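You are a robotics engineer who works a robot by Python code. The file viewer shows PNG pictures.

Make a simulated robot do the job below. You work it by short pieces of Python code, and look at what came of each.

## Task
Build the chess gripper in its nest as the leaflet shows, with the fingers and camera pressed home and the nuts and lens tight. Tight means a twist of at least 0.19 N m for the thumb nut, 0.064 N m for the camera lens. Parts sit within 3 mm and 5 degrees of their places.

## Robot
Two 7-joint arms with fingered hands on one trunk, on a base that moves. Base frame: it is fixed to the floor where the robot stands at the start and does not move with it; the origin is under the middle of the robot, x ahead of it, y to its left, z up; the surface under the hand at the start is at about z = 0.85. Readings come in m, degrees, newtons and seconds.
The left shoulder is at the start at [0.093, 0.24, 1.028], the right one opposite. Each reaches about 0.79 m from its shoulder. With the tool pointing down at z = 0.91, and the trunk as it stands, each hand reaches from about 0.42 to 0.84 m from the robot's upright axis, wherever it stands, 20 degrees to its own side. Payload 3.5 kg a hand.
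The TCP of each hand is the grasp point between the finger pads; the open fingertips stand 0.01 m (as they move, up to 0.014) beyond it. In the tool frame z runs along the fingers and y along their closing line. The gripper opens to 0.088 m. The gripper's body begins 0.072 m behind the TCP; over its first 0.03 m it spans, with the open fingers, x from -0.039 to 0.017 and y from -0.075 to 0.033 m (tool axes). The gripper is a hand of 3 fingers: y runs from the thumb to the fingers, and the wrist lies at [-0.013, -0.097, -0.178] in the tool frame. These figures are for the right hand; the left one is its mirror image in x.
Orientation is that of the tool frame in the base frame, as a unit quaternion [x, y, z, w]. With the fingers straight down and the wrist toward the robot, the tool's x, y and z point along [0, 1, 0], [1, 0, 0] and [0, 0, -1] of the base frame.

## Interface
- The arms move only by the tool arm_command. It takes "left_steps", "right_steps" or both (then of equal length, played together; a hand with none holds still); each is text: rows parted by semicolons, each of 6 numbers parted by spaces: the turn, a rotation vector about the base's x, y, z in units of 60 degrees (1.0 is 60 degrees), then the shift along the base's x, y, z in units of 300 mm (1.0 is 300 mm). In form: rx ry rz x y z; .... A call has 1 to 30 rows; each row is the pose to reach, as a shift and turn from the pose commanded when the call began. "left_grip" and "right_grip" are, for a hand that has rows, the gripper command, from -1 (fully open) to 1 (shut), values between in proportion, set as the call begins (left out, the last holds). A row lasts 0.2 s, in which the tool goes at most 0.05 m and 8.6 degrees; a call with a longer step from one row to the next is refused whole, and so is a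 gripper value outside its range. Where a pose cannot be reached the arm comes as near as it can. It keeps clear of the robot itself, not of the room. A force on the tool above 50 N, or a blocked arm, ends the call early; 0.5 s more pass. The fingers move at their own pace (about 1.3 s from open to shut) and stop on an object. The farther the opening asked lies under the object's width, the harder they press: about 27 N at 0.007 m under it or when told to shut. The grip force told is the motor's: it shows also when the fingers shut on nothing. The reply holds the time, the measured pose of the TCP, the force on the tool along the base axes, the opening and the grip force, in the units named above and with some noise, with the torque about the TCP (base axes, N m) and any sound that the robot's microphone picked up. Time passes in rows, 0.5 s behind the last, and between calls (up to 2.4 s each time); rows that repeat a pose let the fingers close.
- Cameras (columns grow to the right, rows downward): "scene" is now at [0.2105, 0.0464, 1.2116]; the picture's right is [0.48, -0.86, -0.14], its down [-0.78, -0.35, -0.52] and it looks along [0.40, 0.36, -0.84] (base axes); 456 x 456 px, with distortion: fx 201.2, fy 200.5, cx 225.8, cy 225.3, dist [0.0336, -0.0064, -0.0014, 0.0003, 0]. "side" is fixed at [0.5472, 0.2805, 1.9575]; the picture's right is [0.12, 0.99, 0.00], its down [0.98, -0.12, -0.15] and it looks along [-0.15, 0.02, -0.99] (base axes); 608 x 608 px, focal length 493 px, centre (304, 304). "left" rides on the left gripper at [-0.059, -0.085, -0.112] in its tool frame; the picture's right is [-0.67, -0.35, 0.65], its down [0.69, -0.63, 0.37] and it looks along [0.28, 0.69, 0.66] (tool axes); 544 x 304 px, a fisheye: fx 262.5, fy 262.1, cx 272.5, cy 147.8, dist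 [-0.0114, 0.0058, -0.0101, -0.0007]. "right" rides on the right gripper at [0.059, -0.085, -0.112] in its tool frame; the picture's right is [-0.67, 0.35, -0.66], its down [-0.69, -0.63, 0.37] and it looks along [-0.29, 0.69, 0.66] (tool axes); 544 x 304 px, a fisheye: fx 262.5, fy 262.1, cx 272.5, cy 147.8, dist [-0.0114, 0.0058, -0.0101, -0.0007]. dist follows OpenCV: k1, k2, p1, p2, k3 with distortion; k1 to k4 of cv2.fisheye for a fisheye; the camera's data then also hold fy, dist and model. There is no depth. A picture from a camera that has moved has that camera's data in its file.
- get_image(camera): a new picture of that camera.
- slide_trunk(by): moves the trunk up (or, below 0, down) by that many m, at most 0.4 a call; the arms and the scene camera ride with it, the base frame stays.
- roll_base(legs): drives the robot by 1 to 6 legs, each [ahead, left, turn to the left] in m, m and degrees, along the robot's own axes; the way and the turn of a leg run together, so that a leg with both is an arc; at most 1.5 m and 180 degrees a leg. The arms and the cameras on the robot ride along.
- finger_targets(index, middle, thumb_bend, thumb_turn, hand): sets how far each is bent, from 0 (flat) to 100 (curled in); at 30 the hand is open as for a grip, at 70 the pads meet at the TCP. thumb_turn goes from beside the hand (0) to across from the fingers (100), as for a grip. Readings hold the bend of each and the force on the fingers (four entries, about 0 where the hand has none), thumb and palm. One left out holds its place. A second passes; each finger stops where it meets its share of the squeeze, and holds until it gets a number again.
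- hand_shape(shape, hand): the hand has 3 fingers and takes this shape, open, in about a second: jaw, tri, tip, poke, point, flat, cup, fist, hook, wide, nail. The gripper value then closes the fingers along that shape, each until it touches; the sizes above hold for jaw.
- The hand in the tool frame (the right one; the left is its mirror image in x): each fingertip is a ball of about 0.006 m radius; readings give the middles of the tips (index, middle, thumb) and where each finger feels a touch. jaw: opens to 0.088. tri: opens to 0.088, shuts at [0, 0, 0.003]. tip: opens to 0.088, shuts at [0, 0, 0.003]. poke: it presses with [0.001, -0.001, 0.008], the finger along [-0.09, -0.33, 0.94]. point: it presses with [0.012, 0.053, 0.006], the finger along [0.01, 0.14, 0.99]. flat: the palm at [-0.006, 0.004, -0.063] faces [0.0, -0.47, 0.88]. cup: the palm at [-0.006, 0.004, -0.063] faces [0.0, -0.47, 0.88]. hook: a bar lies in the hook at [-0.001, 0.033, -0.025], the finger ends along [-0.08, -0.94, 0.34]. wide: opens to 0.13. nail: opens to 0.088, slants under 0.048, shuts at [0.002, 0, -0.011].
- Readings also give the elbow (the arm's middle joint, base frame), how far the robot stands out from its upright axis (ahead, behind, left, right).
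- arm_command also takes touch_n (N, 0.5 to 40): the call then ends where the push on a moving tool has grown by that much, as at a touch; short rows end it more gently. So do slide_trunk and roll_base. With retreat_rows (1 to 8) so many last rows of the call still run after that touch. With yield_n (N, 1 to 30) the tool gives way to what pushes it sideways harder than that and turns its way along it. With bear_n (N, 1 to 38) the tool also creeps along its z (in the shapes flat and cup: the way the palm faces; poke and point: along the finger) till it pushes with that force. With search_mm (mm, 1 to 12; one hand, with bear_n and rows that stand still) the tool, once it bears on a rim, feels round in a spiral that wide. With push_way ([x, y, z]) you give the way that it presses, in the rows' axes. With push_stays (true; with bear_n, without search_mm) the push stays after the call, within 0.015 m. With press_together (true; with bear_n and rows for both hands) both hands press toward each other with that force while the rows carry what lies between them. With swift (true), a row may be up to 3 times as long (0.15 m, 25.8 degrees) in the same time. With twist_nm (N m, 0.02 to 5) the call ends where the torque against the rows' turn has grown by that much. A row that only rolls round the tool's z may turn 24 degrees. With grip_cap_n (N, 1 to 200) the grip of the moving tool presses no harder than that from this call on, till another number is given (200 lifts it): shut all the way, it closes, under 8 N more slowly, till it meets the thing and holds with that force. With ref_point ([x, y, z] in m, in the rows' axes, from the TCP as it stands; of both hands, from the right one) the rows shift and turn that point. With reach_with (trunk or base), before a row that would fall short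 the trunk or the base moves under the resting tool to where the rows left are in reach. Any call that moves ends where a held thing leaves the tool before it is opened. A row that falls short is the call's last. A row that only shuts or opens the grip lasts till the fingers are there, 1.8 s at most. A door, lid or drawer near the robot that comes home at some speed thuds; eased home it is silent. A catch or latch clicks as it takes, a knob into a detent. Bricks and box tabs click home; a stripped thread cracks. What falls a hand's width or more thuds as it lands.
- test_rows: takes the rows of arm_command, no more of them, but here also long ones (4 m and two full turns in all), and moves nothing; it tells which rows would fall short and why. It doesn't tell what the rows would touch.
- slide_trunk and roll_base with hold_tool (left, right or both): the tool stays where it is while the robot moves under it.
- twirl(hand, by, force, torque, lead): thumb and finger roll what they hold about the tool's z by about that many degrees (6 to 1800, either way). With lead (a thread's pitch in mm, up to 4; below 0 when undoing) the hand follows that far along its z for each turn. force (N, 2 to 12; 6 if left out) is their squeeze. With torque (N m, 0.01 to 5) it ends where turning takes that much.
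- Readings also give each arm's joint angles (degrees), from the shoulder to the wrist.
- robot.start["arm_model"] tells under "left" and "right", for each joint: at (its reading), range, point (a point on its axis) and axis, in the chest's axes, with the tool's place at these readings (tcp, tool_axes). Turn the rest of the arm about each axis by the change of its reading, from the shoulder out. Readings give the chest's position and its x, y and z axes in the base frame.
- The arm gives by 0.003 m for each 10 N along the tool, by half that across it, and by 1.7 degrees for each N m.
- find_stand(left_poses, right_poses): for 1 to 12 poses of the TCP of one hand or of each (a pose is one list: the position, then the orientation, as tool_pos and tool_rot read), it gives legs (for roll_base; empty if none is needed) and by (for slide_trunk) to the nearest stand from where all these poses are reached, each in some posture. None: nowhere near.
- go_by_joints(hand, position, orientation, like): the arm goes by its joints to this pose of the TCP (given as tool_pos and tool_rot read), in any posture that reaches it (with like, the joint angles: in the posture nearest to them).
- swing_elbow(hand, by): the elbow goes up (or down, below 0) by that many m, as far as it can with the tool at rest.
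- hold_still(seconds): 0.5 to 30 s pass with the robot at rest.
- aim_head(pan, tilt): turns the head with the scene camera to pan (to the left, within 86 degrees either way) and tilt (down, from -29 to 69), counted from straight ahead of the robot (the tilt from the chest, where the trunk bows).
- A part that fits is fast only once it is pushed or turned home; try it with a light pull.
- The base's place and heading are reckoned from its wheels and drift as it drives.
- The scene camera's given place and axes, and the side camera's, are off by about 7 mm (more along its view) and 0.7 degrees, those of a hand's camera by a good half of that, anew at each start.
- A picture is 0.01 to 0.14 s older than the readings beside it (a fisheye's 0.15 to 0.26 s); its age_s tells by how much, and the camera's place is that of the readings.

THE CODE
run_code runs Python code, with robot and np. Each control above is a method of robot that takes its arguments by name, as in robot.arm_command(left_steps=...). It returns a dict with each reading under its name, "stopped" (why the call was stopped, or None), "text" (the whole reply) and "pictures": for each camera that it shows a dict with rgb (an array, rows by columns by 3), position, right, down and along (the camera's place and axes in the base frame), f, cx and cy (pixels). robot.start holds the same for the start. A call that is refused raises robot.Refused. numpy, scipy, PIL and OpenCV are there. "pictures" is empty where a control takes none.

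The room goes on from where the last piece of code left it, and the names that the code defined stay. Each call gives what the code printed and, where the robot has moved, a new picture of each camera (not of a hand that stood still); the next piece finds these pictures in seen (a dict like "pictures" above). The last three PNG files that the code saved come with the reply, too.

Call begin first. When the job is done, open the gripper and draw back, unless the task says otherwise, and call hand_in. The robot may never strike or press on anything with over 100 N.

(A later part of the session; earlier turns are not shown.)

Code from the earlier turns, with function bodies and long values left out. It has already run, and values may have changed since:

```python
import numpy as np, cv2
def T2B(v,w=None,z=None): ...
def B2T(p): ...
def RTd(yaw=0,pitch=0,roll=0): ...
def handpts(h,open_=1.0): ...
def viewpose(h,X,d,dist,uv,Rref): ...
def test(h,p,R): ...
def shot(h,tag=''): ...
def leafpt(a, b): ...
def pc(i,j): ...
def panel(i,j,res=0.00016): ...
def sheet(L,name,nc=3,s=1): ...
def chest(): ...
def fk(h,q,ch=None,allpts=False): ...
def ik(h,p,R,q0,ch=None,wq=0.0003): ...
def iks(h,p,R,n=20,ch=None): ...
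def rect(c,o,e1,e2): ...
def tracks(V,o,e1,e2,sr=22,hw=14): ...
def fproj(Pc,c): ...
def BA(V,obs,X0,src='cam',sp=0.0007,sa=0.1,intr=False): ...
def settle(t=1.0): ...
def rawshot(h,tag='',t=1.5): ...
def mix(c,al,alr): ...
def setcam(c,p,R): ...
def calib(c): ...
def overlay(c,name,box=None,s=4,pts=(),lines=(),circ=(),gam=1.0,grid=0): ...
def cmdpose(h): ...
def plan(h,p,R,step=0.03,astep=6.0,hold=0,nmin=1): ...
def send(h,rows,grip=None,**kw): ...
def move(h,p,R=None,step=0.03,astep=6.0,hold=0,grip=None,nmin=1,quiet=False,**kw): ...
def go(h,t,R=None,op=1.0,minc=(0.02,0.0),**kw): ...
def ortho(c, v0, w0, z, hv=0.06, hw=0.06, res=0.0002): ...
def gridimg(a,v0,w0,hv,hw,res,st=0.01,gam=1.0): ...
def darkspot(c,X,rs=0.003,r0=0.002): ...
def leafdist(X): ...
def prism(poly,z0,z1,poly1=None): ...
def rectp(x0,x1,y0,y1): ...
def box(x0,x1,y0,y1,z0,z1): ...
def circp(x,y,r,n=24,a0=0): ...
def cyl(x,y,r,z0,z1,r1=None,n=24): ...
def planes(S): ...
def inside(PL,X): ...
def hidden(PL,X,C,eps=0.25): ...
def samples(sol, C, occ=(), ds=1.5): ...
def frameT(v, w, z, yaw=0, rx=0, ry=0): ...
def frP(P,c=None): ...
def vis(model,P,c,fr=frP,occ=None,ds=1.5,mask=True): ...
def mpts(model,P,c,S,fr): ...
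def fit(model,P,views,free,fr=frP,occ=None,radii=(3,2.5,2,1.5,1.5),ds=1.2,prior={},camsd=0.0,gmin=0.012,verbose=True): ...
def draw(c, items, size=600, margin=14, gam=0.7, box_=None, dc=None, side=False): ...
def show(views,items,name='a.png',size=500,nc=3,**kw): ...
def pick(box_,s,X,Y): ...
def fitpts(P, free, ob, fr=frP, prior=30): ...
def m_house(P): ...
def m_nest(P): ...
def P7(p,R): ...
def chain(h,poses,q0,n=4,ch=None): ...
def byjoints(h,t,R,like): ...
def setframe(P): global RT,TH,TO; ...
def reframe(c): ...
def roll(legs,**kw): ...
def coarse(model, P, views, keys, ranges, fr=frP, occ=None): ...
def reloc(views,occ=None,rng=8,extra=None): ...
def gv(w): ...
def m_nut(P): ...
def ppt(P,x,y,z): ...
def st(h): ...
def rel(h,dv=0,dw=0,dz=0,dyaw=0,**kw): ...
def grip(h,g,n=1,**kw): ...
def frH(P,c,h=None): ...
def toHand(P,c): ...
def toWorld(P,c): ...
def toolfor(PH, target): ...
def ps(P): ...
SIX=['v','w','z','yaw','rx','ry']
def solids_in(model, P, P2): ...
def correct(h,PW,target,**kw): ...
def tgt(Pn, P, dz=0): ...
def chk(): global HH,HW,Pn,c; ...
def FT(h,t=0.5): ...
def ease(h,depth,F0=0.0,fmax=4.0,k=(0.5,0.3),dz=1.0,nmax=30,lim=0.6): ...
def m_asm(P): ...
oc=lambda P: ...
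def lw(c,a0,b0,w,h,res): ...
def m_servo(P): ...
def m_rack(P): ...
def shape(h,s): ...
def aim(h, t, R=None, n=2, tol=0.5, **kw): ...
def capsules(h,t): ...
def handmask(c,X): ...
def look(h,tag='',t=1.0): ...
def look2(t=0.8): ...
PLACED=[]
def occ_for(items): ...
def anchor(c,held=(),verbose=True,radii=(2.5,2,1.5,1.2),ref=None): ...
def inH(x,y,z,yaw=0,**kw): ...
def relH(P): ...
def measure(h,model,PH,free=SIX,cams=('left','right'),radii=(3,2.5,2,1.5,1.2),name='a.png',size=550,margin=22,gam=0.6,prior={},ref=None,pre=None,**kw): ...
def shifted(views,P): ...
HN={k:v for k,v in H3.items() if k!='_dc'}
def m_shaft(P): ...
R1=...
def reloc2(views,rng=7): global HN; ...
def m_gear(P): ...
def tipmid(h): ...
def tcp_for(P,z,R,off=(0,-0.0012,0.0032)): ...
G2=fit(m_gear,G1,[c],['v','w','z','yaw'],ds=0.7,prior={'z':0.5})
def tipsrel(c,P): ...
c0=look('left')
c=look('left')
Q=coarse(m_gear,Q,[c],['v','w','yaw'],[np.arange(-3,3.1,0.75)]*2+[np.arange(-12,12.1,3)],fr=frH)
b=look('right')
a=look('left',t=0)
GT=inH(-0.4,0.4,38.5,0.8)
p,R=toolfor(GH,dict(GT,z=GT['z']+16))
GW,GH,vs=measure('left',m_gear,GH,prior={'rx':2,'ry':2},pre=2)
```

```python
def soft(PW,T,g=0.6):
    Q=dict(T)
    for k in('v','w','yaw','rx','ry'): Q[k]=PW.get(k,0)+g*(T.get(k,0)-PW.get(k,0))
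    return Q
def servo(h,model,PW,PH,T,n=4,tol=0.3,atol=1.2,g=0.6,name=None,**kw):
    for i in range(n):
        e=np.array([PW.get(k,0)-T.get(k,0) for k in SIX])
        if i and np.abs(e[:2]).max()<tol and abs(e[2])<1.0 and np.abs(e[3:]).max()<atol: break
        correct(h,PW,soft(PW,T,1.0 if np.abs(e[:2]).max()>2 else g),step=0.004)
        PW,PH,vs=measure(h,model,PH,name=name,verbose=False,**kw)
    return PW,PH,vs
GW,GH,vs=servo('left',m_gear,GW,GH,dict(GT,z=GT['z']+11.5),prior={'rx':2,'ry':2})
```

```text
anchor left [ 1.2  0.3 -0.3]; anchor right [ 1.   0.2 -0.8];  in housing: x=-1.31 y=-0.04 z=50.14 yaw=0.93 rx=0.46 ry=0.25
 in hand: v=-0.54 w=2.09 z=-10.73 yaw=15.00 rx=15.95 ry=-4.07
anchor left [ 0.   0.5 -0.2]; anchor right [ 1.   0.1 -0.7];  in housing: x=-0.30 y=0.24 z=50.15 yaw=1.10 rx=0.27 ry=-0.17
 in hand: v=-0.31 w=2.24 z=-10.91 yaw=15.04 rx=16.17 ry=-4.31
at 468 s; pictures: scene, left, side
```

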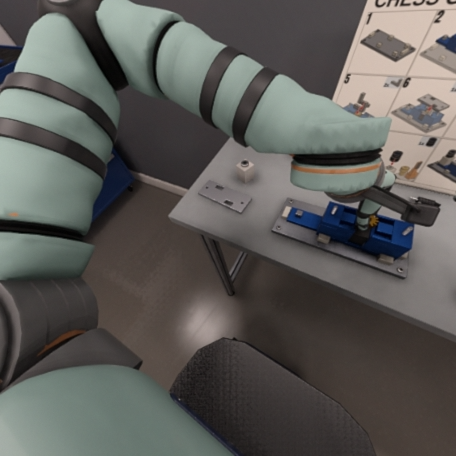

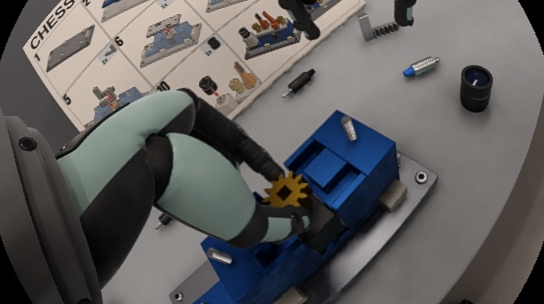

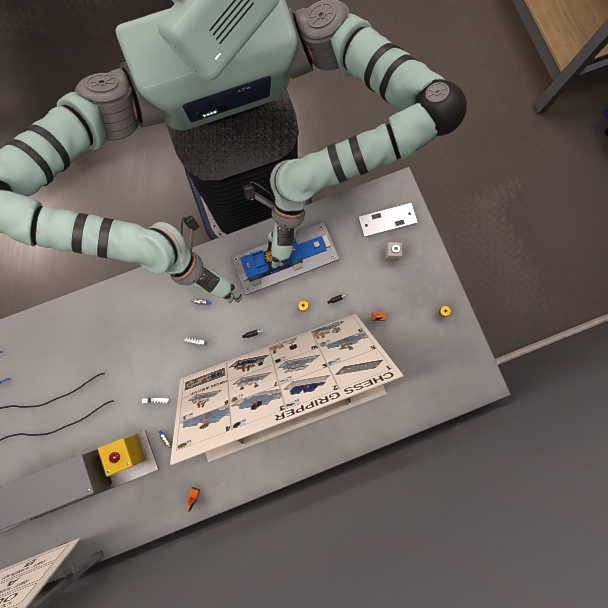

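```python
ease('left',4.5,F0=-0.3,fmax=1.0,dz=0.8,k=(0.2,0.2),nmax=8)
GW,GH,vs=measure('left',m_gear,GH,prior={'rx':2,'ry':2})
```

```text
0 [  0.7 -29.8 918.3] F [-0.   0.  -0.1] M [0.01 0.01 0.04]
1 [  0.5 -31.5 917.6] F [ 0.1  0.2 -0.4] M [-0.01 -0.01 -0.03]
2 [  1.  -31.2 917.2] F [-0.6 -0.6 -0.2] M [-0.02  0.01  0.02]
3 [  0.2 -31.2 915.6] F [-0.1  0.1 -0.6] M [ 0.01 -0.02  0.  ]
4 [  0.2 -31.2 915.6] F [-0.2  0.1 -0.3] M [0.02 0.01 0.02]
5 [  1.1 -30.2 914. ] F [ 0.   0.  -0.3] M [-0.   -0.01 -0.02]
6 [  1.2 -30.9 913.5] F [ 0.   0.2 -0.1] M [ 0.01 -0.01  0.  ]
anchor left [ 0.1 -0.1  0.6]; anchor right [ 1.   0.1 -0.7]; fit n 623 med px 0.31 inl 0.77 v=0.37(0.10) w=-31.57(0.08) z=902.64(0.10) yaw=0.69(0.28) rx=0.13(0.53) ry=-0.99(0.53)
 in housing: x=0.12 y=0.30 z=44.36 yaw=1.04 rx=0.13 ry=-0.99
 in hand: v=-0.21 w=2.23 z=-10.87 yaw=14.74 rx=16.04 ry=-5.08
at 475 s; pictures: scene, left, side, a.png
```

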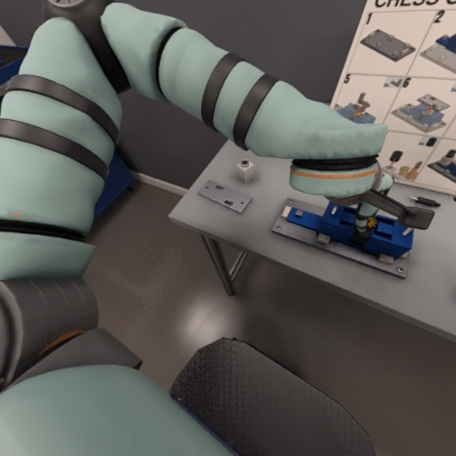

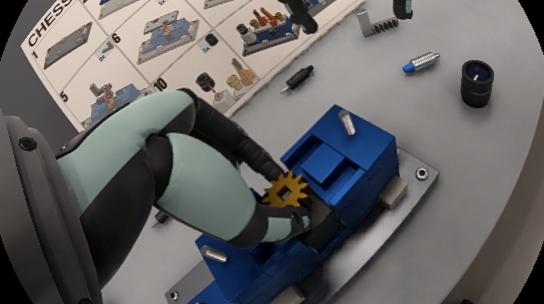

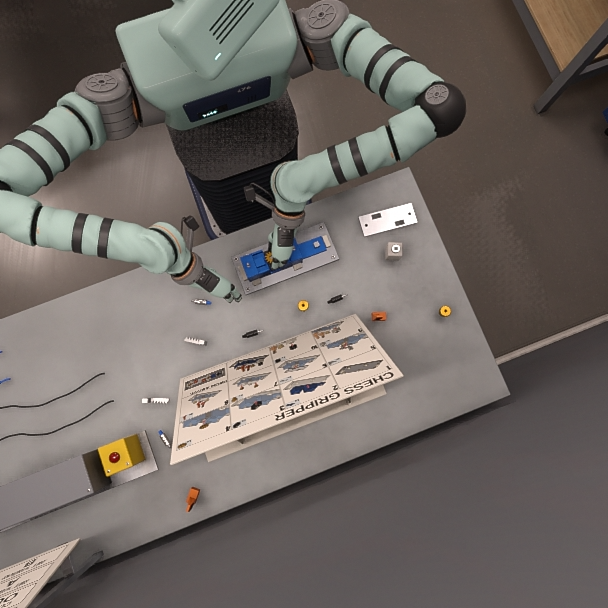

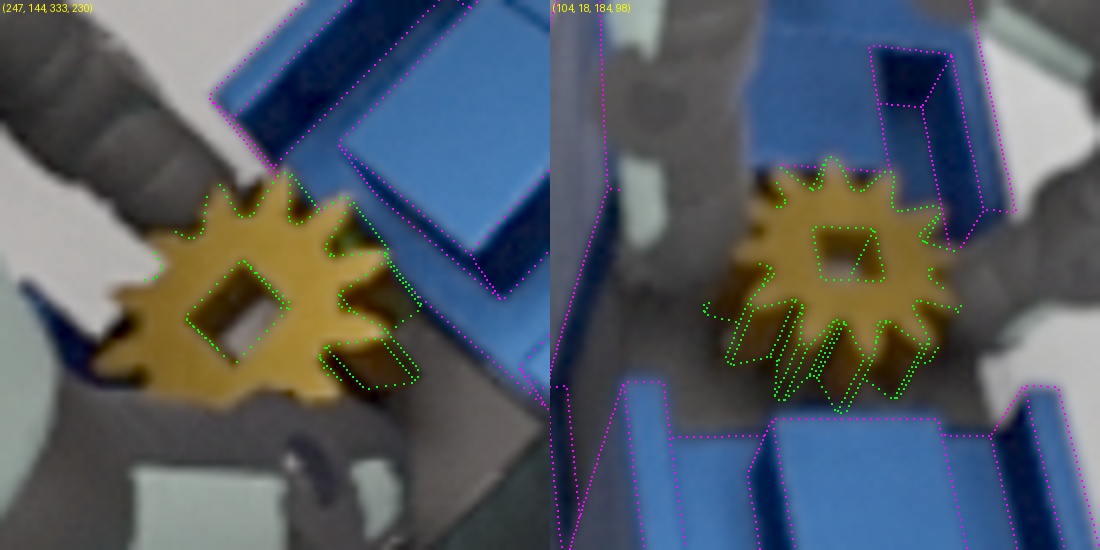

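```python
ease('left',6.5,F0=-0.3,fmax=1.2,dz=1.0,k=(0.2,0.2),nmax=9)
GW,GH,vs=measure('left',m_gear,GH,prior={'rx':2,'ry':2})
```

```text
0 [  1.4 -31.2 912.8] F [ 0.2  0.2 -0.1] M [-0.   -0.02  0.01]
1 [  1.3 -32.1 911. ] F [ 0.7 -0.  -0.3] M [-0.   -0.01 -0.01]
2 [  1.1 -30.2 910.4] F [-0.2  0.1 -0.1] M [ 0.02  0.01 -0.02]
3 [  0.9 -32.2 910.5] F [ 0.1  0.1 -0.6] M [ 0.   -0.02  0.03]
4 [  0.6 -30.2 908.7] F [ 0.2 -0.4 -0. ] M [ 0.02  0.04 -0.01]
5 [  0.9 -30.3 909.1] F [0.8 0.2 0.7] M [ 0.02 -0.04  0.  ]
6 [  1.4 -30.  908.9] F [-0.3 -0.4  3.5] M [0.02 0.03 0.03]
anchor left [-0.1  0.8  0.5]; anchor right [ 1.   0.2 -0.6]; fit n 590 med px 0.38 inl 0.69 v=0.10(0.11) w=-31.66(0.09) z=897.69(0.11) yaw=-0.15(0.33) rx=2.46(0.57) ry=-0.60(0.56)
 in housing: x=-0.15 y=0.20 z=39.41 yaw=0.20 rx=2.46 ry=-0.60
 in hand: v=0.17 w=1.93 z=-10.22 yaw=13.95 rx=18.43 ry=-4.49
at 484 s; pictures: scene, left, side, a.png
```

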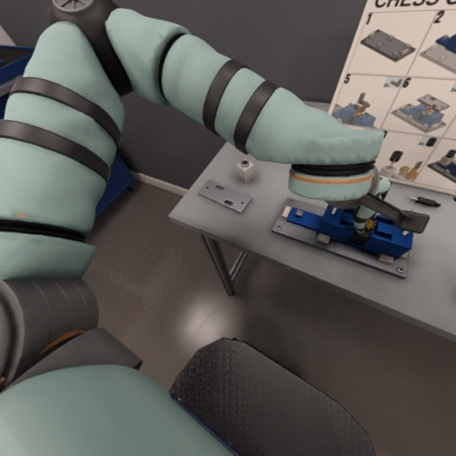

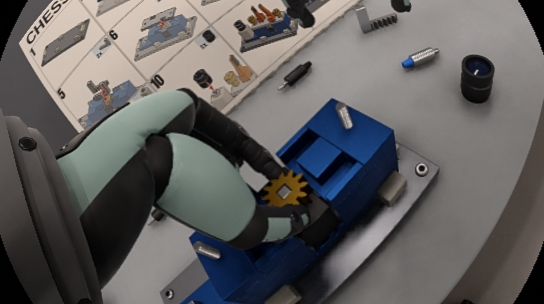

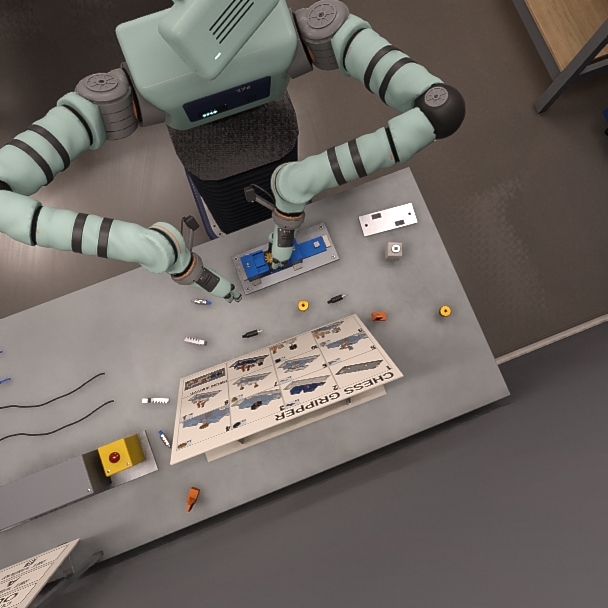

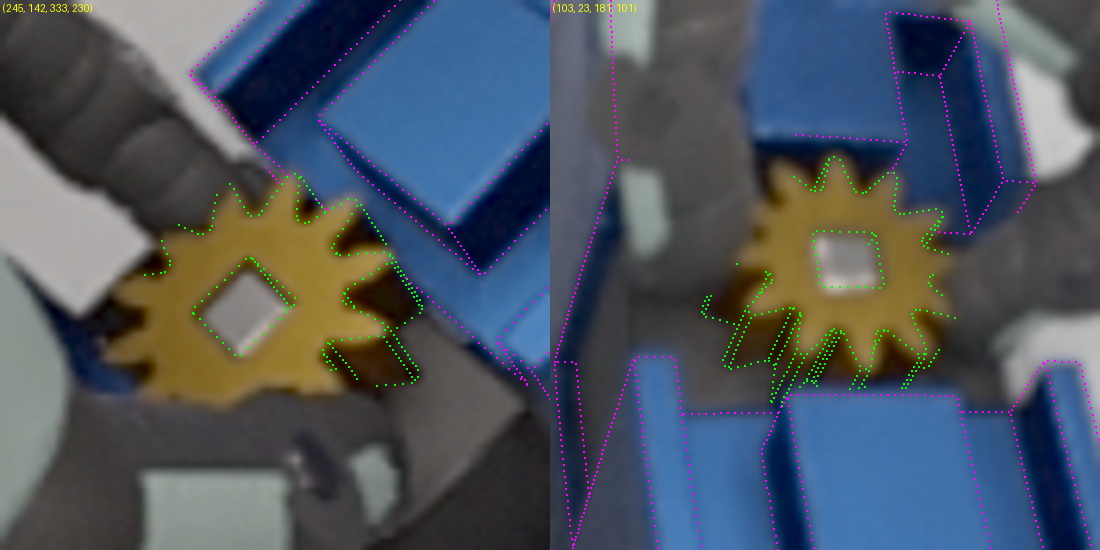

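```python
rel('left',dz=0.8,dw=-0.5); grip('left',gv(0.029))
r=rel('left',dz=45,step=0.003,touch_n=3,quiet=False)
go('left',(0.07,0.04,0.955),RTd(0),op=0.3); a=anchor(look('left')); b=anchor(look('right',t=0))
GN=fit(m_gear,dict(GW,rx=0,ry=0),[a,b],SIX,occ=occ_for([(m_house,HN)]),ds=0.6,radii=(2,1.5,1.2)); print(relH(GN)); GN.pop('_dc')
PLACED.append((m_gear,GN))
show([a,b],[(m_gear,GN,frP,occ_for([(m_house,HN)]))],size=450,margin=14,side=True)
go('left',(0.04,0.14,0.97),RTd(-25),op=0.3)
```

```text
left T [  0.9 -30.6 908.6] F [ 0.6 -0.9  0.7] M [0.02 0.03 0.04] w 0.0318 gf 4.3 ff [0.0, 0.0, 0.1, 0.0, 1.5, 0.1] tips [[-0.8, 20.3, 3.9], [8.3, -2.2, -43.5], [-1.6, -20.7, 1.4]]
left T [ 0.0013 -0.032   0.9527] err mm [-0.1 -1.1  1. ] ang 0.3 F [ 0.3  0.5 -1. ] w 0.0263 stop: None
anchor left [0.2 0.6 0.3]; anchor right [ 0.9  0.1 -0.5]; fit n 1368 med px 0.33 inl 0.76 v=0.58(0.06) w=-31.51(0.08) z=897.44(0.09) yaw=0.19(0.17) rx=2.67(0.49) ry=-1.32(0.39)
x=0.32 y=0.36 z=39.17 yaw=0.54 rx=2.67 ry=-1.32
at 494 s; pictures: scene, left, side, a.png
```

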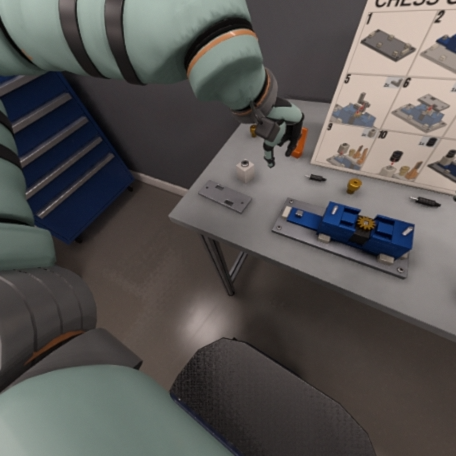

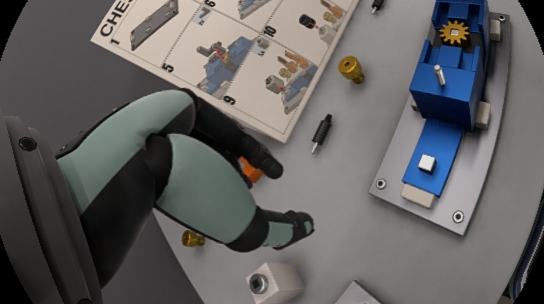

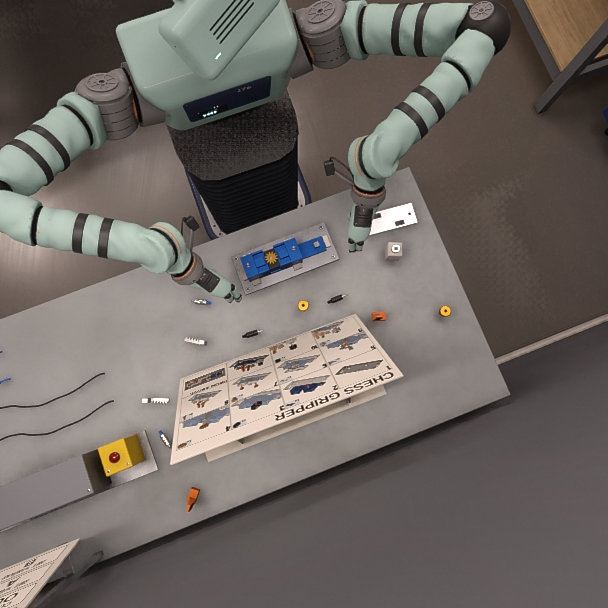

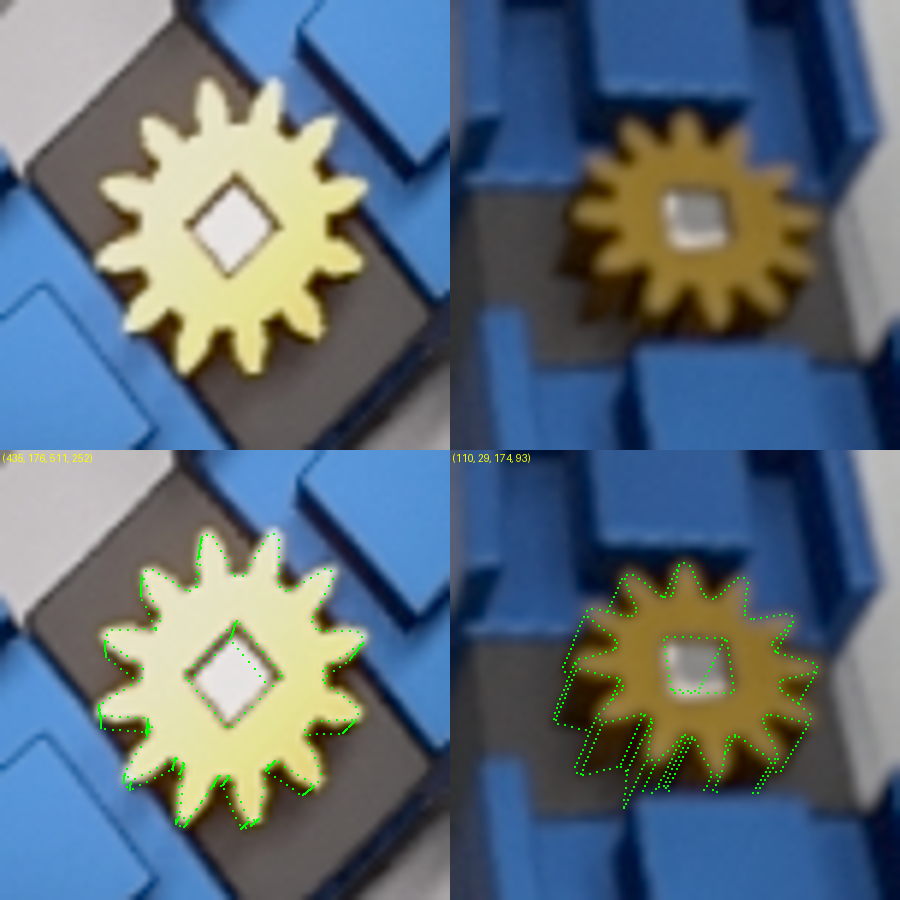

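```python
GN=fit(m_gear,dict(GN,rx=0,ry=0),[a,b],['v','w','z','yaw'],occ=occ_for([(m_house,HN)]),ds=0.6,radii=(2,1.5,1.2)); print(relH(GN)); GN.pop('_dc'); PLACED[-1]=(m_gear,GN)
R1.pop('_dc',None)
def pinch(h,model,P,z,R,xy=(0,0),wopen=0.03,hover=25,cap=15,lift=15,name='a.png',op=0.3,minc=(0.02,-0.01),dz0=None,ds=0.7):
    # centre the two pinching tips on the part point (xy,z), by sight
    def tcp(P,zz):
        off=tipmid(h); off=np.array([0,off[1]*0.7,0.003]); return B2T(T2B(ppt(P,xy[0],xy[1],zz))-R.apply(off))
    go(h,tcp(P,z+hover),R,op=op,step=0.012,grip=gv(wopen),minc=minc); c=look(h)
    P1=fit(model,P,[c],['v','w','yaw'],ds=ds); P1.pop('_dc')
    r=go(h,tcp(P1,z),R,op=op,step=0.004,touch_n=2,minc=minc)
    if r['stopped']: raise RuntimeError('touch on the way down')
    for i in range(3):
        c=look(h); P2=fit(model,P1,[c],['v','w','z','yaw'],ds=ds,prior={'z':0.4},radii=(2.5,2,1.5,1.2)); P2.pop('_dc')
        m=B2T(c['tp']+c['tR'].apply(tipmid(h)*[0.3,0.7,1])); e=(ppt(P2,xy[0],xy[1],z)-m)*1000; print('tips off',e.round(1),tipsrel(c,P2)[[0,2]].tolist())
        if np.abs(e[:2]).max()<0.7 and abs(e[2])<1.2: break
        rel(h,*(e*0.7),step=0.002)
    if name: show([c],[(model,P2)],name,size=500,margin=25,gam=0.6)
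    return P2,c
def take(h,model,P2,c,cap=15,lift=15,name='a.png',prior={'z':1.0,'rx':3,'ry':3},ds=0.7):
    grip(h,1.0,grip_cap_n=cap); Q=toHand(P2,c)
    rel(h,dz=lift,step=0.004); c=look(h); st(h)
    Q=coarse(model,Q,[c],['v','w','yaw'],[np.arange(-3,3.1,0.75)]*2+[np.arange(-4,4.1,2)],fr=frH)
    PH=fit(model,Q,[c],SIX,fr=frH,radii=(2.5,2,1.5,1.2),ds=ds,prior=prior); PH.pop('_dc'); print('world',ps(toWorld(PH,c)),tipsrel(c,toWorld(PH,c))[[0,2]].tolist())
    if name: show([c],[(model,PH,frH)],name,size=550,margin=20,gam=0.6)
    return PH
go('right',(0.09,-0.23,0.95),RTd(-20),op=0.3,grip=gv(0.028))
P2,c=pinch('right',m_rack,R1,25,RTd(R1['yaw']-180),wopen=0.026)
```

```text
fit n 1328 med px 0.40 inl 0.74 v=0.39(0.03) w=-31.97(0.04) z=897.58(0.10) yaw=-0.03(0.17)
x=0.14 y=-0.10 z=39.31 yaw=0.32 rx=0.00 ry=0.00
fit n 399 med px 0.29 inl 0.72 v=117.39(0.06) w=-240.39(0.08) yaw=147.08(0.23)
fit n 140 med px 0.18 inl 0.81 v=117.29(0.16) w=-241.15(0.31) z=849.97(0.35) yaw=146.61(0.43)
tips off [-0.8 -0.5  1. ] [[-19.0, -1.0, 23.1], [18.1, -0.5, 24.8]]
fit n 136 med px 0.18 inl 0.86 v=117.15(0.15) w=-240.05(0.29) z=850.01(0.34) yaw=145.97(0.42)
tips off [-0.4 -0.1  0.7] [[-18.8, -0.6, 23.5], [18.3, 0.2, 25.1]]
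at 503 s; pictures: scene, right, side, a.png
```

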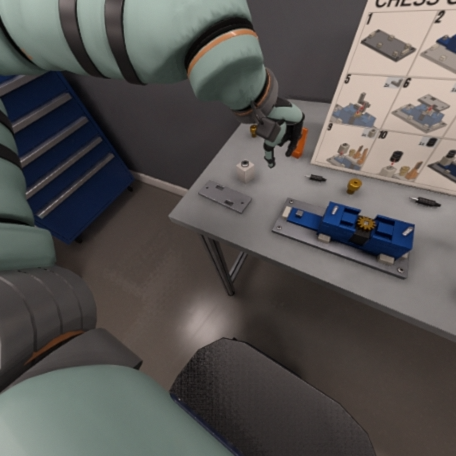

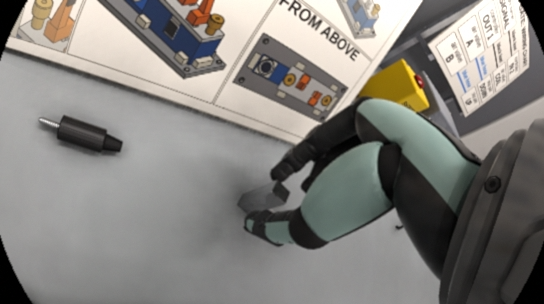

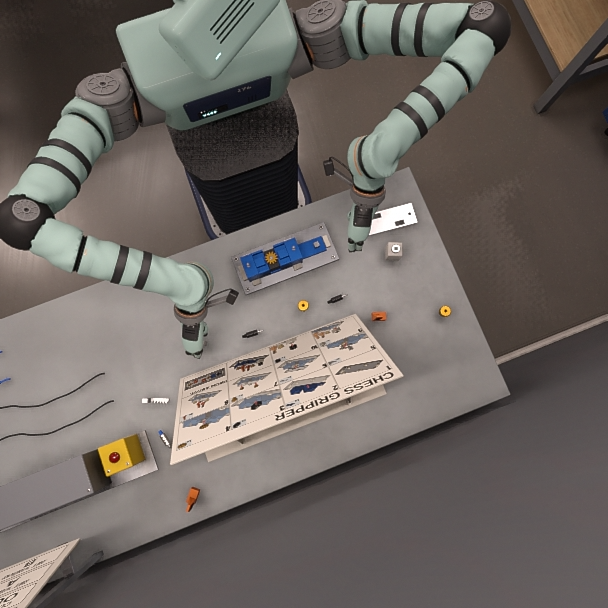

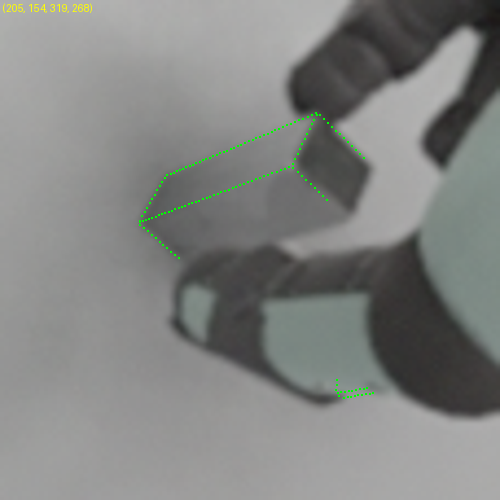

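```python
RH=take('right',m_rack,P2,c,cap=15,name=None)
RT1=dict(R1,**inH(15.2,24.1,39,180))
rel('right',dz=70,step=0.012)
go('left',(0.045,0.115,0.95),RTd(-30),op=0.3)
p,R=toolfor(RH,dict(RT1,z=RT1['z']+45)); go('right',(0.04,-0.15,0.975),R,op=0.2,step=0.02); go('right',B2T(p),R,op=0.2,step=0.015)
p,R=toolfor(RH,dict(RT1,z=RT1['z']+22)); go('right',B2T(p),R,op=0.2,step=0.008)
RW,RH,vs=measure('right',m_rack,RH,pre=2,size=650); st('right')
```

```text
right T [ 118.3 -239.5  876.6] F [-0.3 -0.1  0.3] M [0.   0.04 0.04] w 0.0036 gf 15.5 ff [14.1, 0.0, 0.0, 0.1, 14.0, 0.1] tips [[2.4, 5.9, 4.0], [-6.7, -2.7, -46.2], [-1.6, -10.3, 2.1]]
right T [ 116.8 -240.2  893.1] F [ 0.  -0.  -0.5] M [-0.01 -0.03  0.02] w 0.0045 gf 15.1 ff [14.9, 0.0, 0.0, 0.0, 14.9, 0.0] tips [[2.4, 5.9, 4.0], [-6.7, -2.3, -48.8], [1.9, -10.2, 1.8]]
fit n 344 med px 0.26 inl 0.82 v=-3.60(0.36) w=1.72(0.29) z=-26.91(0.50) yaw=182.07(0.35) rx=-2.96(0.22) ry=-4.24(0.67)
world v=115.16 w=-236.77 z=866.21 yaw=148.68 rx=-2.75 ry=-4.11 [[-7.8, -1.6, 23.5], [8.4, -1.7, 24.5]]
anchor left [ 0.3  0.1 -0.3]; anchor right [ 0.6  0.4 -0.5]; fit n 437 med px 0.30 inl 0.76 v=15.80(0.19) w=-6.80(0.17) z=917.81(0.22) yaw=178.24(0.25) rx=-0.72(0.17) ry=0.15(0.34)
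 in housing: x=15.40 y=25.16 z=59.54 yaw=178.59 rx=-0.72 ry=0.15
 in hand: v=-3.30 w=1.14 z=-27.61 yaw=-179.32 rx=-3.59 ry=-4.08
right T [ 16.9  -5.7 945.3] F [ 0.5  0.  -0.7] M [-0.    0.02 -0.03] w 0.0042 gf 15.2 ff [14.9, 0.0, 0.0, 0.0, 14.9, 0.0] tips [[0.8, 6.1, 3.2], [-6.7, -2.3, -48.8], [0.3, -10.3, 2.1]]
at 515 s; pictures: scene, right, left, side, a.png
```

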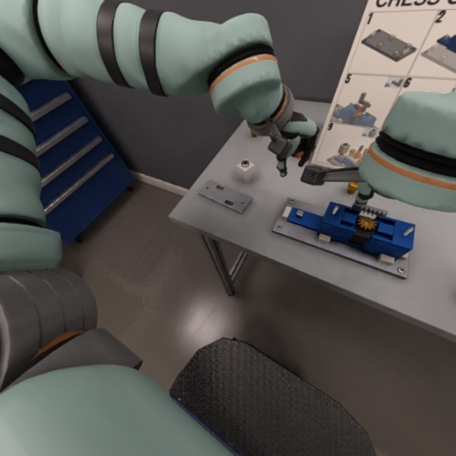

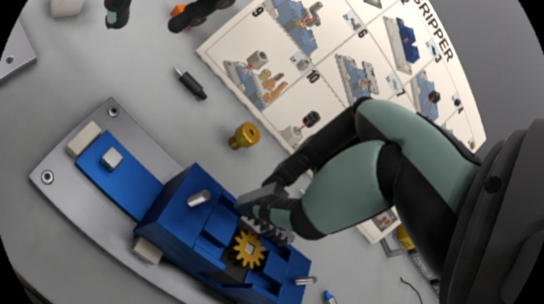

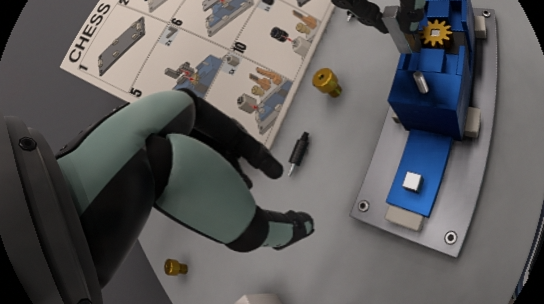

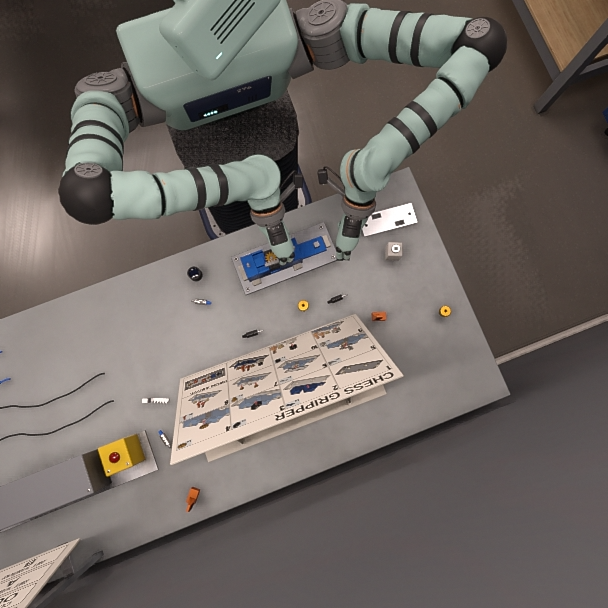

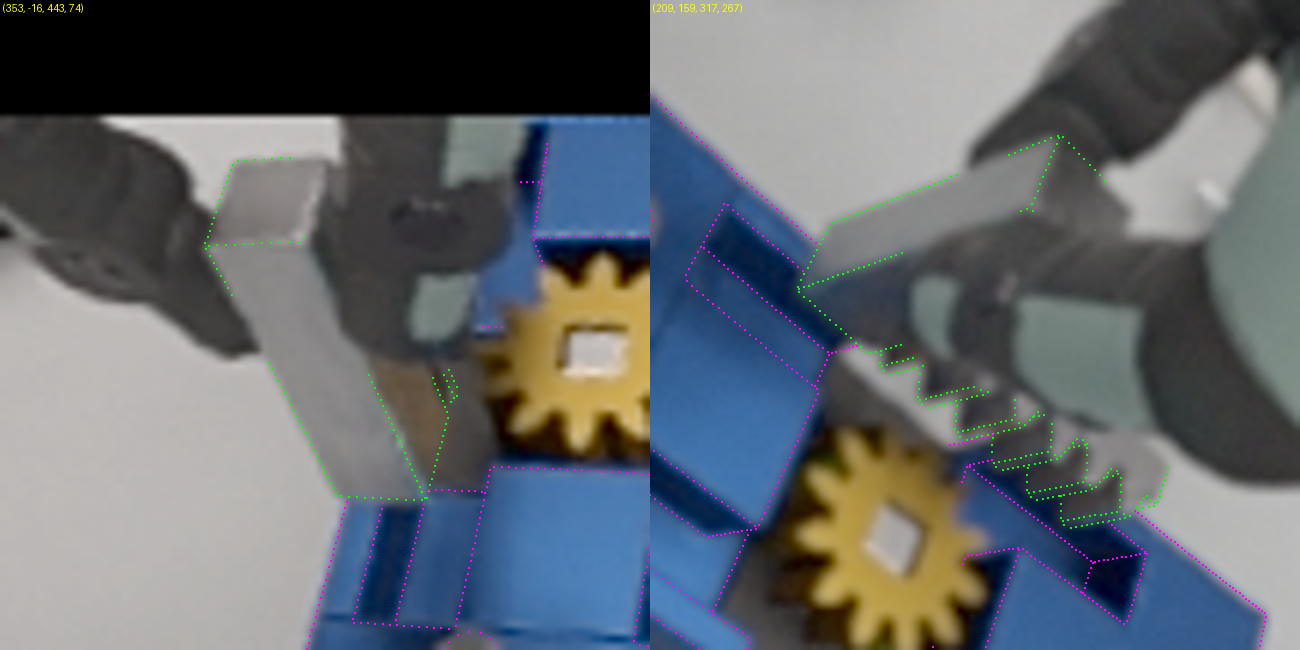

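```python
RW,RH,vs=servo('right',m_rack,RW,RH,dict(RT1,z=RT1['z']+11.7),n=5,atol=0.7,name='a.png',size=650)
```

```text
anchor left [ 0.2  0.2 -0.2]; anchor right [ 0.2 -0.5  0.1];  in housing: x=15.29 y=24.31 z=51.58 yaw=178.66 rx=0.01 ry=0.48
 in hand: v=-3.30 w=1.24 z=-27.40 yaw=-179.81 rx=-3.35 ry=-3.99
anchor left [ 0.3  0.2 -0.2]; anchor right [ 0.6  0.1 -0.5];  in housing: x=15.26 y=24.55 z=49.86 yaw=179.42 rx=-0.16 ry=0.03
 in hand: v=-3.10 w=1.18 z=-27.50 yaw=179.94 rx=-3.32 ry=-3.67
anchor left [ 0.3  0.2 -0.2]; anchor right [ 0.3 -0.7  0.7];  in housing: x=14.50 y=24.34 z=51.19 yaw=179.59 rx=-0.09 ry=-0.11
 in hand: v=-3.17 w=1.13 z=-27.57 yaw=-179.91 rx=-3.29 ry=-3.83
anchor left [ 0.3  0.2 -0.2]; anchor right [ 0.5 -1.6 -0.2];  in housing: x=15.41 y=22.93 z=50.51 yaw=-175.92 rx=-1.00 ry=1.29
 in hand: v=-3.19 w=0.73 z=-27.62 yaw=-175.98 rx=-4.93 ry=-2.37
anchor left [ 0.3  0.1 -0.1]; anchor right [0.  0.4 0.6];  in housing: x=16.04 y=24.17 z=49.98 yaw=-175.69 rx=1.28 ry=1.24
 in hand: v=-2.88 w=0.53 z=-27.73 yaw=-173.57 rx=-3.01 ry=-1.68
at 522 s; pictures: scene, right, side, a.png
```

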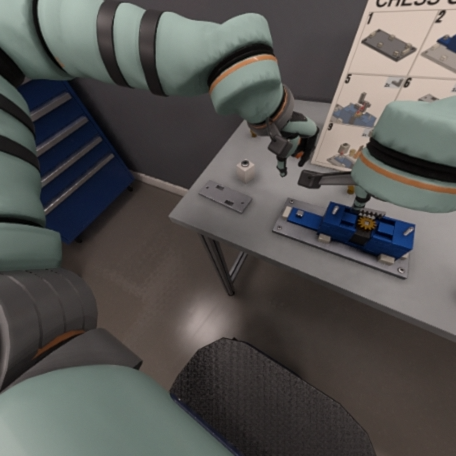

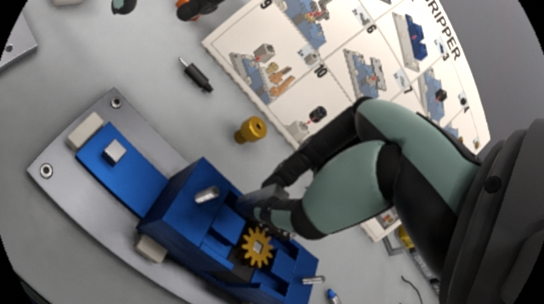

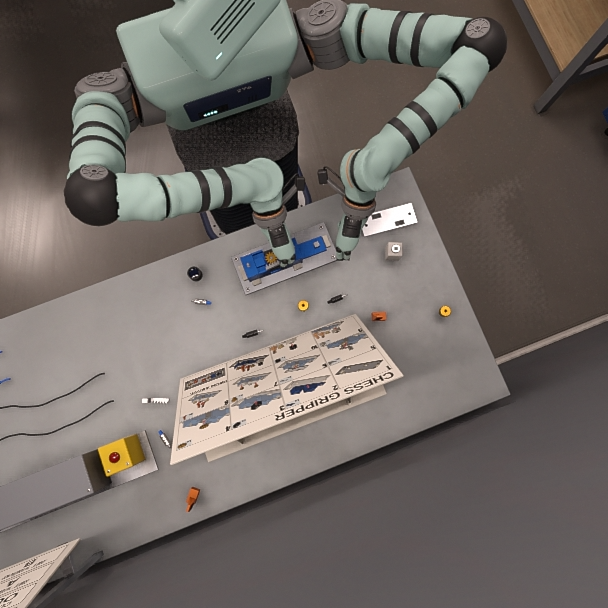

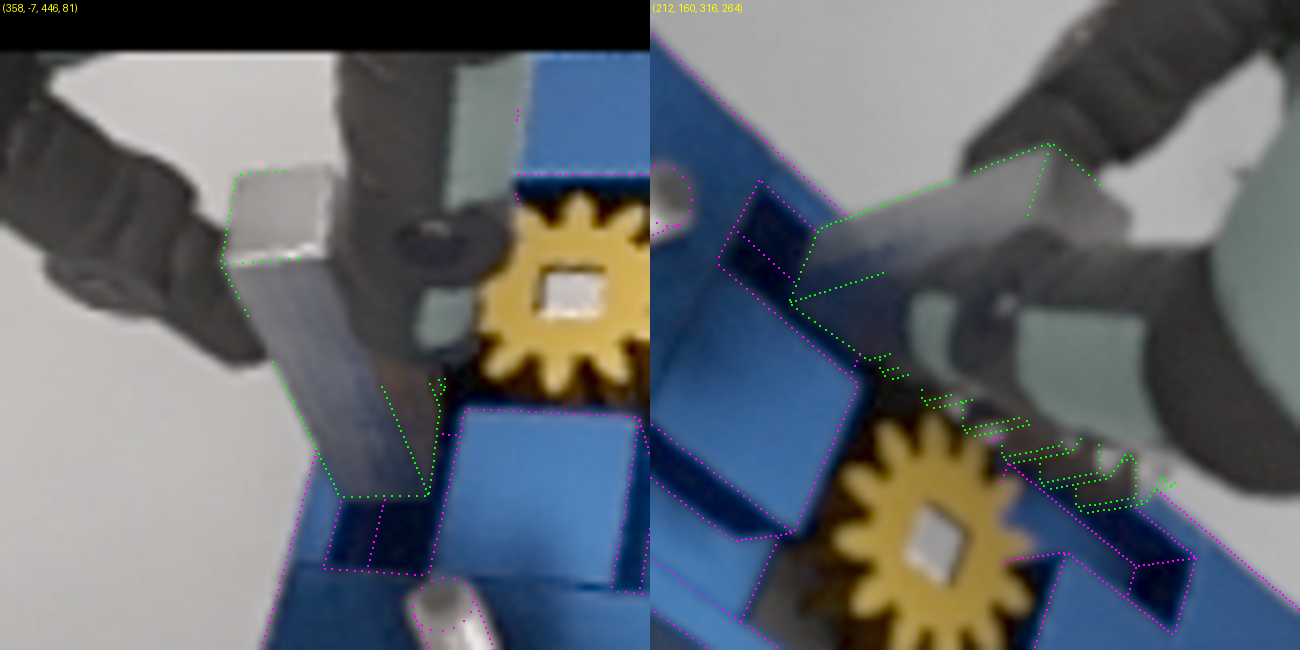

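```python
st('right'); rel('right',dz=5,step=0.002)
RW,RH,vs=measure('right',m_rack,RH,size=650); st('right')
settle(3); RW,RH,vs=measure('right',m_rack,RH,name=None); st('right')
```

```text
right T [ 17.6  -5.2 937.2] F [ 0.1 -0.1 -0.3] M [0.02 0.   0.02] w 0.0041 gf 15.7 ff [14.3, 0.0, 0.0, 0.0, 14.3, 0.0] tips [[0.8, 6.1, 3.2], [-6.7, -2.3, -48.8], [0.1, -10.7, 2.3]]
anchor left [ 0.3  0.1 -0.2]; anchor right [ 0.1 -0.4 -0. ]; fit n 400 med px 0.29 inl 0.76 v=16.88(0.16) w=-7.32(0.18) z=913.54(0.23) yaw=-178.49(0.26) rx=0.08(0.19) ry=1.65(0.30)
 in housing: x=16.48 y=24.65 z=55.27 yaw=-178.14 rx=0.08 ry=1.65
 in hand: v=-2.40 w=1.85 z=-28.06 yaw=-176.02 rx=-4.04 ry=-1.49
right T [ 17.8  -7.7 941.9] F [ 0.2  0.2 -0.7] M [ 0.02  0.03 -0.02] w 0.0049 gf 14.8 ff [13.9, 0.0, 0.0, 0.0, 13.8, 0.0] tips [[1.9, 5.7, 2.5], [-6.7, -2.3, -48.8], [1.0, -10.5, 2.5]]
anchor left [ 0.3  0.1 -0.3]; anchor right [ 0.1 -0.3 -0. ]; fit n 446 med px 0.31 inl 0.74 v=16.41(0.18) w=-5.99(0.18) z=913.85(0.25) yaw=-179.52(0.26) rx=-1.34(0.22) ry=-2.58(0.38)
 in housing: x=16.00 y=25.98 z=55.58 yaw=-179.17 rx=-1.34 ry=-2.58
 in hand: v=-2.93 w=3.18 z=-27.61 yaw=-176.74 rx=-5.42 ry=-5.79
right T [ 17.8  -7.7 941.8] F [-0.   0.1 -0.4] M [ 0.02 -0.    0.01] w 0.0031 gf 15.1 ff [13.7, 0.0, 0.1, 0.0, 13.6, 0.0] tips [[1.4, 6.4, 3.9], [-6.7, -2.3, -48.8], [3.4, -8.7, 2.1]]
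at 528 s; pictures: scene, right, side, a.png
```

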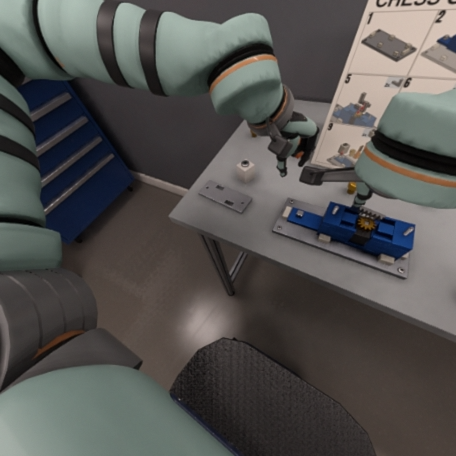

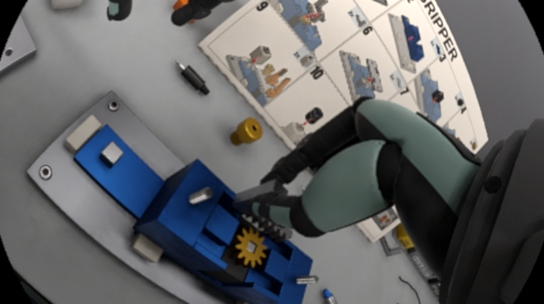

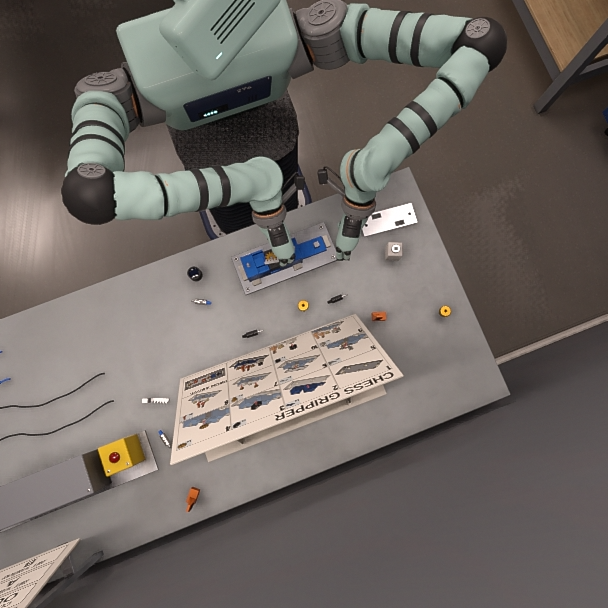

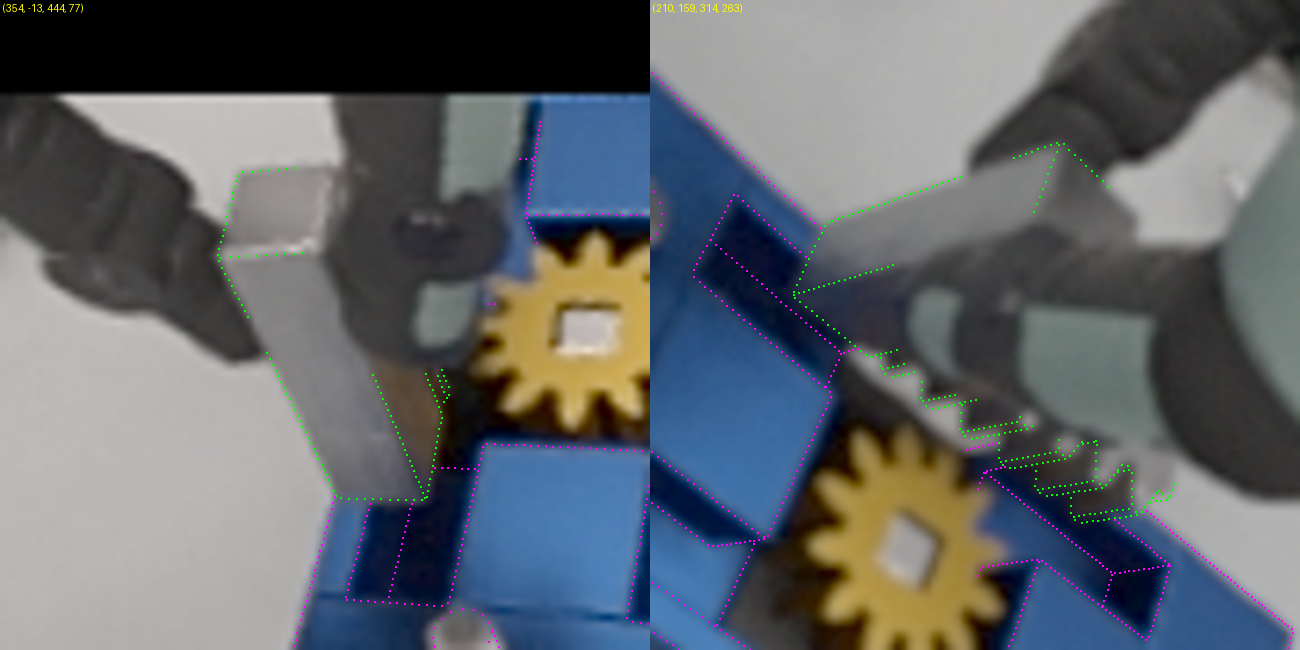

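```python
grip('right',1.0,grip_cap_n=8)
for i in range(5):
    RW,RH,vs=measure('right',m_rack,RH,name=None if i<4 else 'a.png',verbose=False,size=650); st('right')
```

```text
right T [ 17.8  -7.7 941.9] F [-0.3 -0.3 -0.7] M [-0.    0.03 -0.02] w 0.005 gf 8.1 ff [8.7, 0.0, 0.1, 0.0, 8.7, 0.1] tips [[1.1, 6.6, 4.1], [-6.7, -2.3, -48.8], [1.0, -10.3, 1.9]]
anchor left [ 0.3  0.2 -0.1]; anchor right [ 0.1 -0.3 -0. ];  in housing: x=16.20 y=25.85 z=55.06 yaw=178.53 rx=-2.47 ry=-1.10
 in hand: v=-2.75 w=3.10 z=-28.18 yaw=-179.14 rx=-6.41 ry=-4.47
right T [ 17.8  -7.7 941.9] F [ 0.1  0.3 -0.4] M [ 0.   -0.02  0.  ] w 0.0049 gf 7.3 ff [7.1, 0.1, 0.0, 0.0, 7.1, 0.1] tips [[1.6, 6.6, 3.9], [-6.7, -2.3, -48.8], [1.0, -10.3, 1.9]]
anchor left [ 0.3  0.1 -0.3]; anchor right [ 0.1 -0.3  0. ];  in housing: x=16.19 y=25.90 z=55.11 yaw=178.70 rx=-2.56 ry=-1.06
 in hand: v=-2.78 w=3.15 z=-28.09 yaw=-178.98 rx=-6.51 ry=-4.42
right T [ 17.8  -7.7 941.9] F [-0.1  0.2 -0.6] M [-0.01 -0.01  0.  ] w 0.0049 gf 8.1 ff [7.1, 0.0, 0.0, 0.0, 7.1, 0.1] tips [[1.6, 6.6, 3.9], [-6.7, -2.3, -48.8], [1.0, -10.3, 1.9]]
anchor left [ 0.3  0.1 -0.2]; anchor right [ 0.1 -0.3  0. ];  in housing: x=16.28 y=25.80 z=54.97 yaw=178.57 rx=-2.46 ry=-1.03
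 in hand: v=-2.69 w=3.07 z=-28.23 yaw=-179.12 rx=-6.40 ry=-4.39
right T [ 17.8  -7.7 941.9] F [ 0.   0.1 -0.6] M [-0.01  0.   -0.03] w 0.0049 gf 7.8 ff [7.1, 0.1, 0.0, 0.1, 7.1, 0.1] tips [[1.6, 6.6, 3.9], [-6.7, -2.3, -48.8], [1.0, -10.3, 1.9]]
anchor left [ 0.3  0.1 -0.2]; anchor right [ 0.1 -0.3 -0. ];  in housing: x=16.20 y=25.84 z=55.07 yaw=178.61 rx=-2.46 ry=-1.14
 in hand: v=-2.79 w=3.11 z=-28.15 yaw=-179.06 rx=-6.40 ry=-4.51
right T [ 17.8  -7.7 941.9] F [-0.3  0.3 -0.7] M [-0.01 -0.03 -0.01] w 0.0049 gf 7.9 ff [7.0, 0.0, 0.1, 0.1, 7.2, 0.1] tips [[1.6, 6.6, 3.9], [-6.7, -2.3, -48.8], [1.0, -10.3, 1.9]]
anchor left [ 0.3  0.1 -0.2]; anchor right [ 0.1 -0.3  0. ];  in housing: x=16.24 y=25.84 z=55.04 yaw=178.63 rx=-2.54 ry=-1.03
 in hand: v=-2.72 w=3.10 z=-28.17 yaw=-179.05 rx=-6.49 ry=-4.39
right T [ 17.8  -7.7 941.9] F [ 0.  -0.1 -0.5] M [-0.01 -0.02 -0.03] w 0.0049 gf 7.6 ff [7.2, 0.0, 0.1, 0.1, 7.0, 0.0] tips [[1.6, 6.6, 3.9], [-6.7, -2.3, -48.8], [1.0, -10.3, 1.9]]
at 533 s; pictures: scene, side, a.png
```

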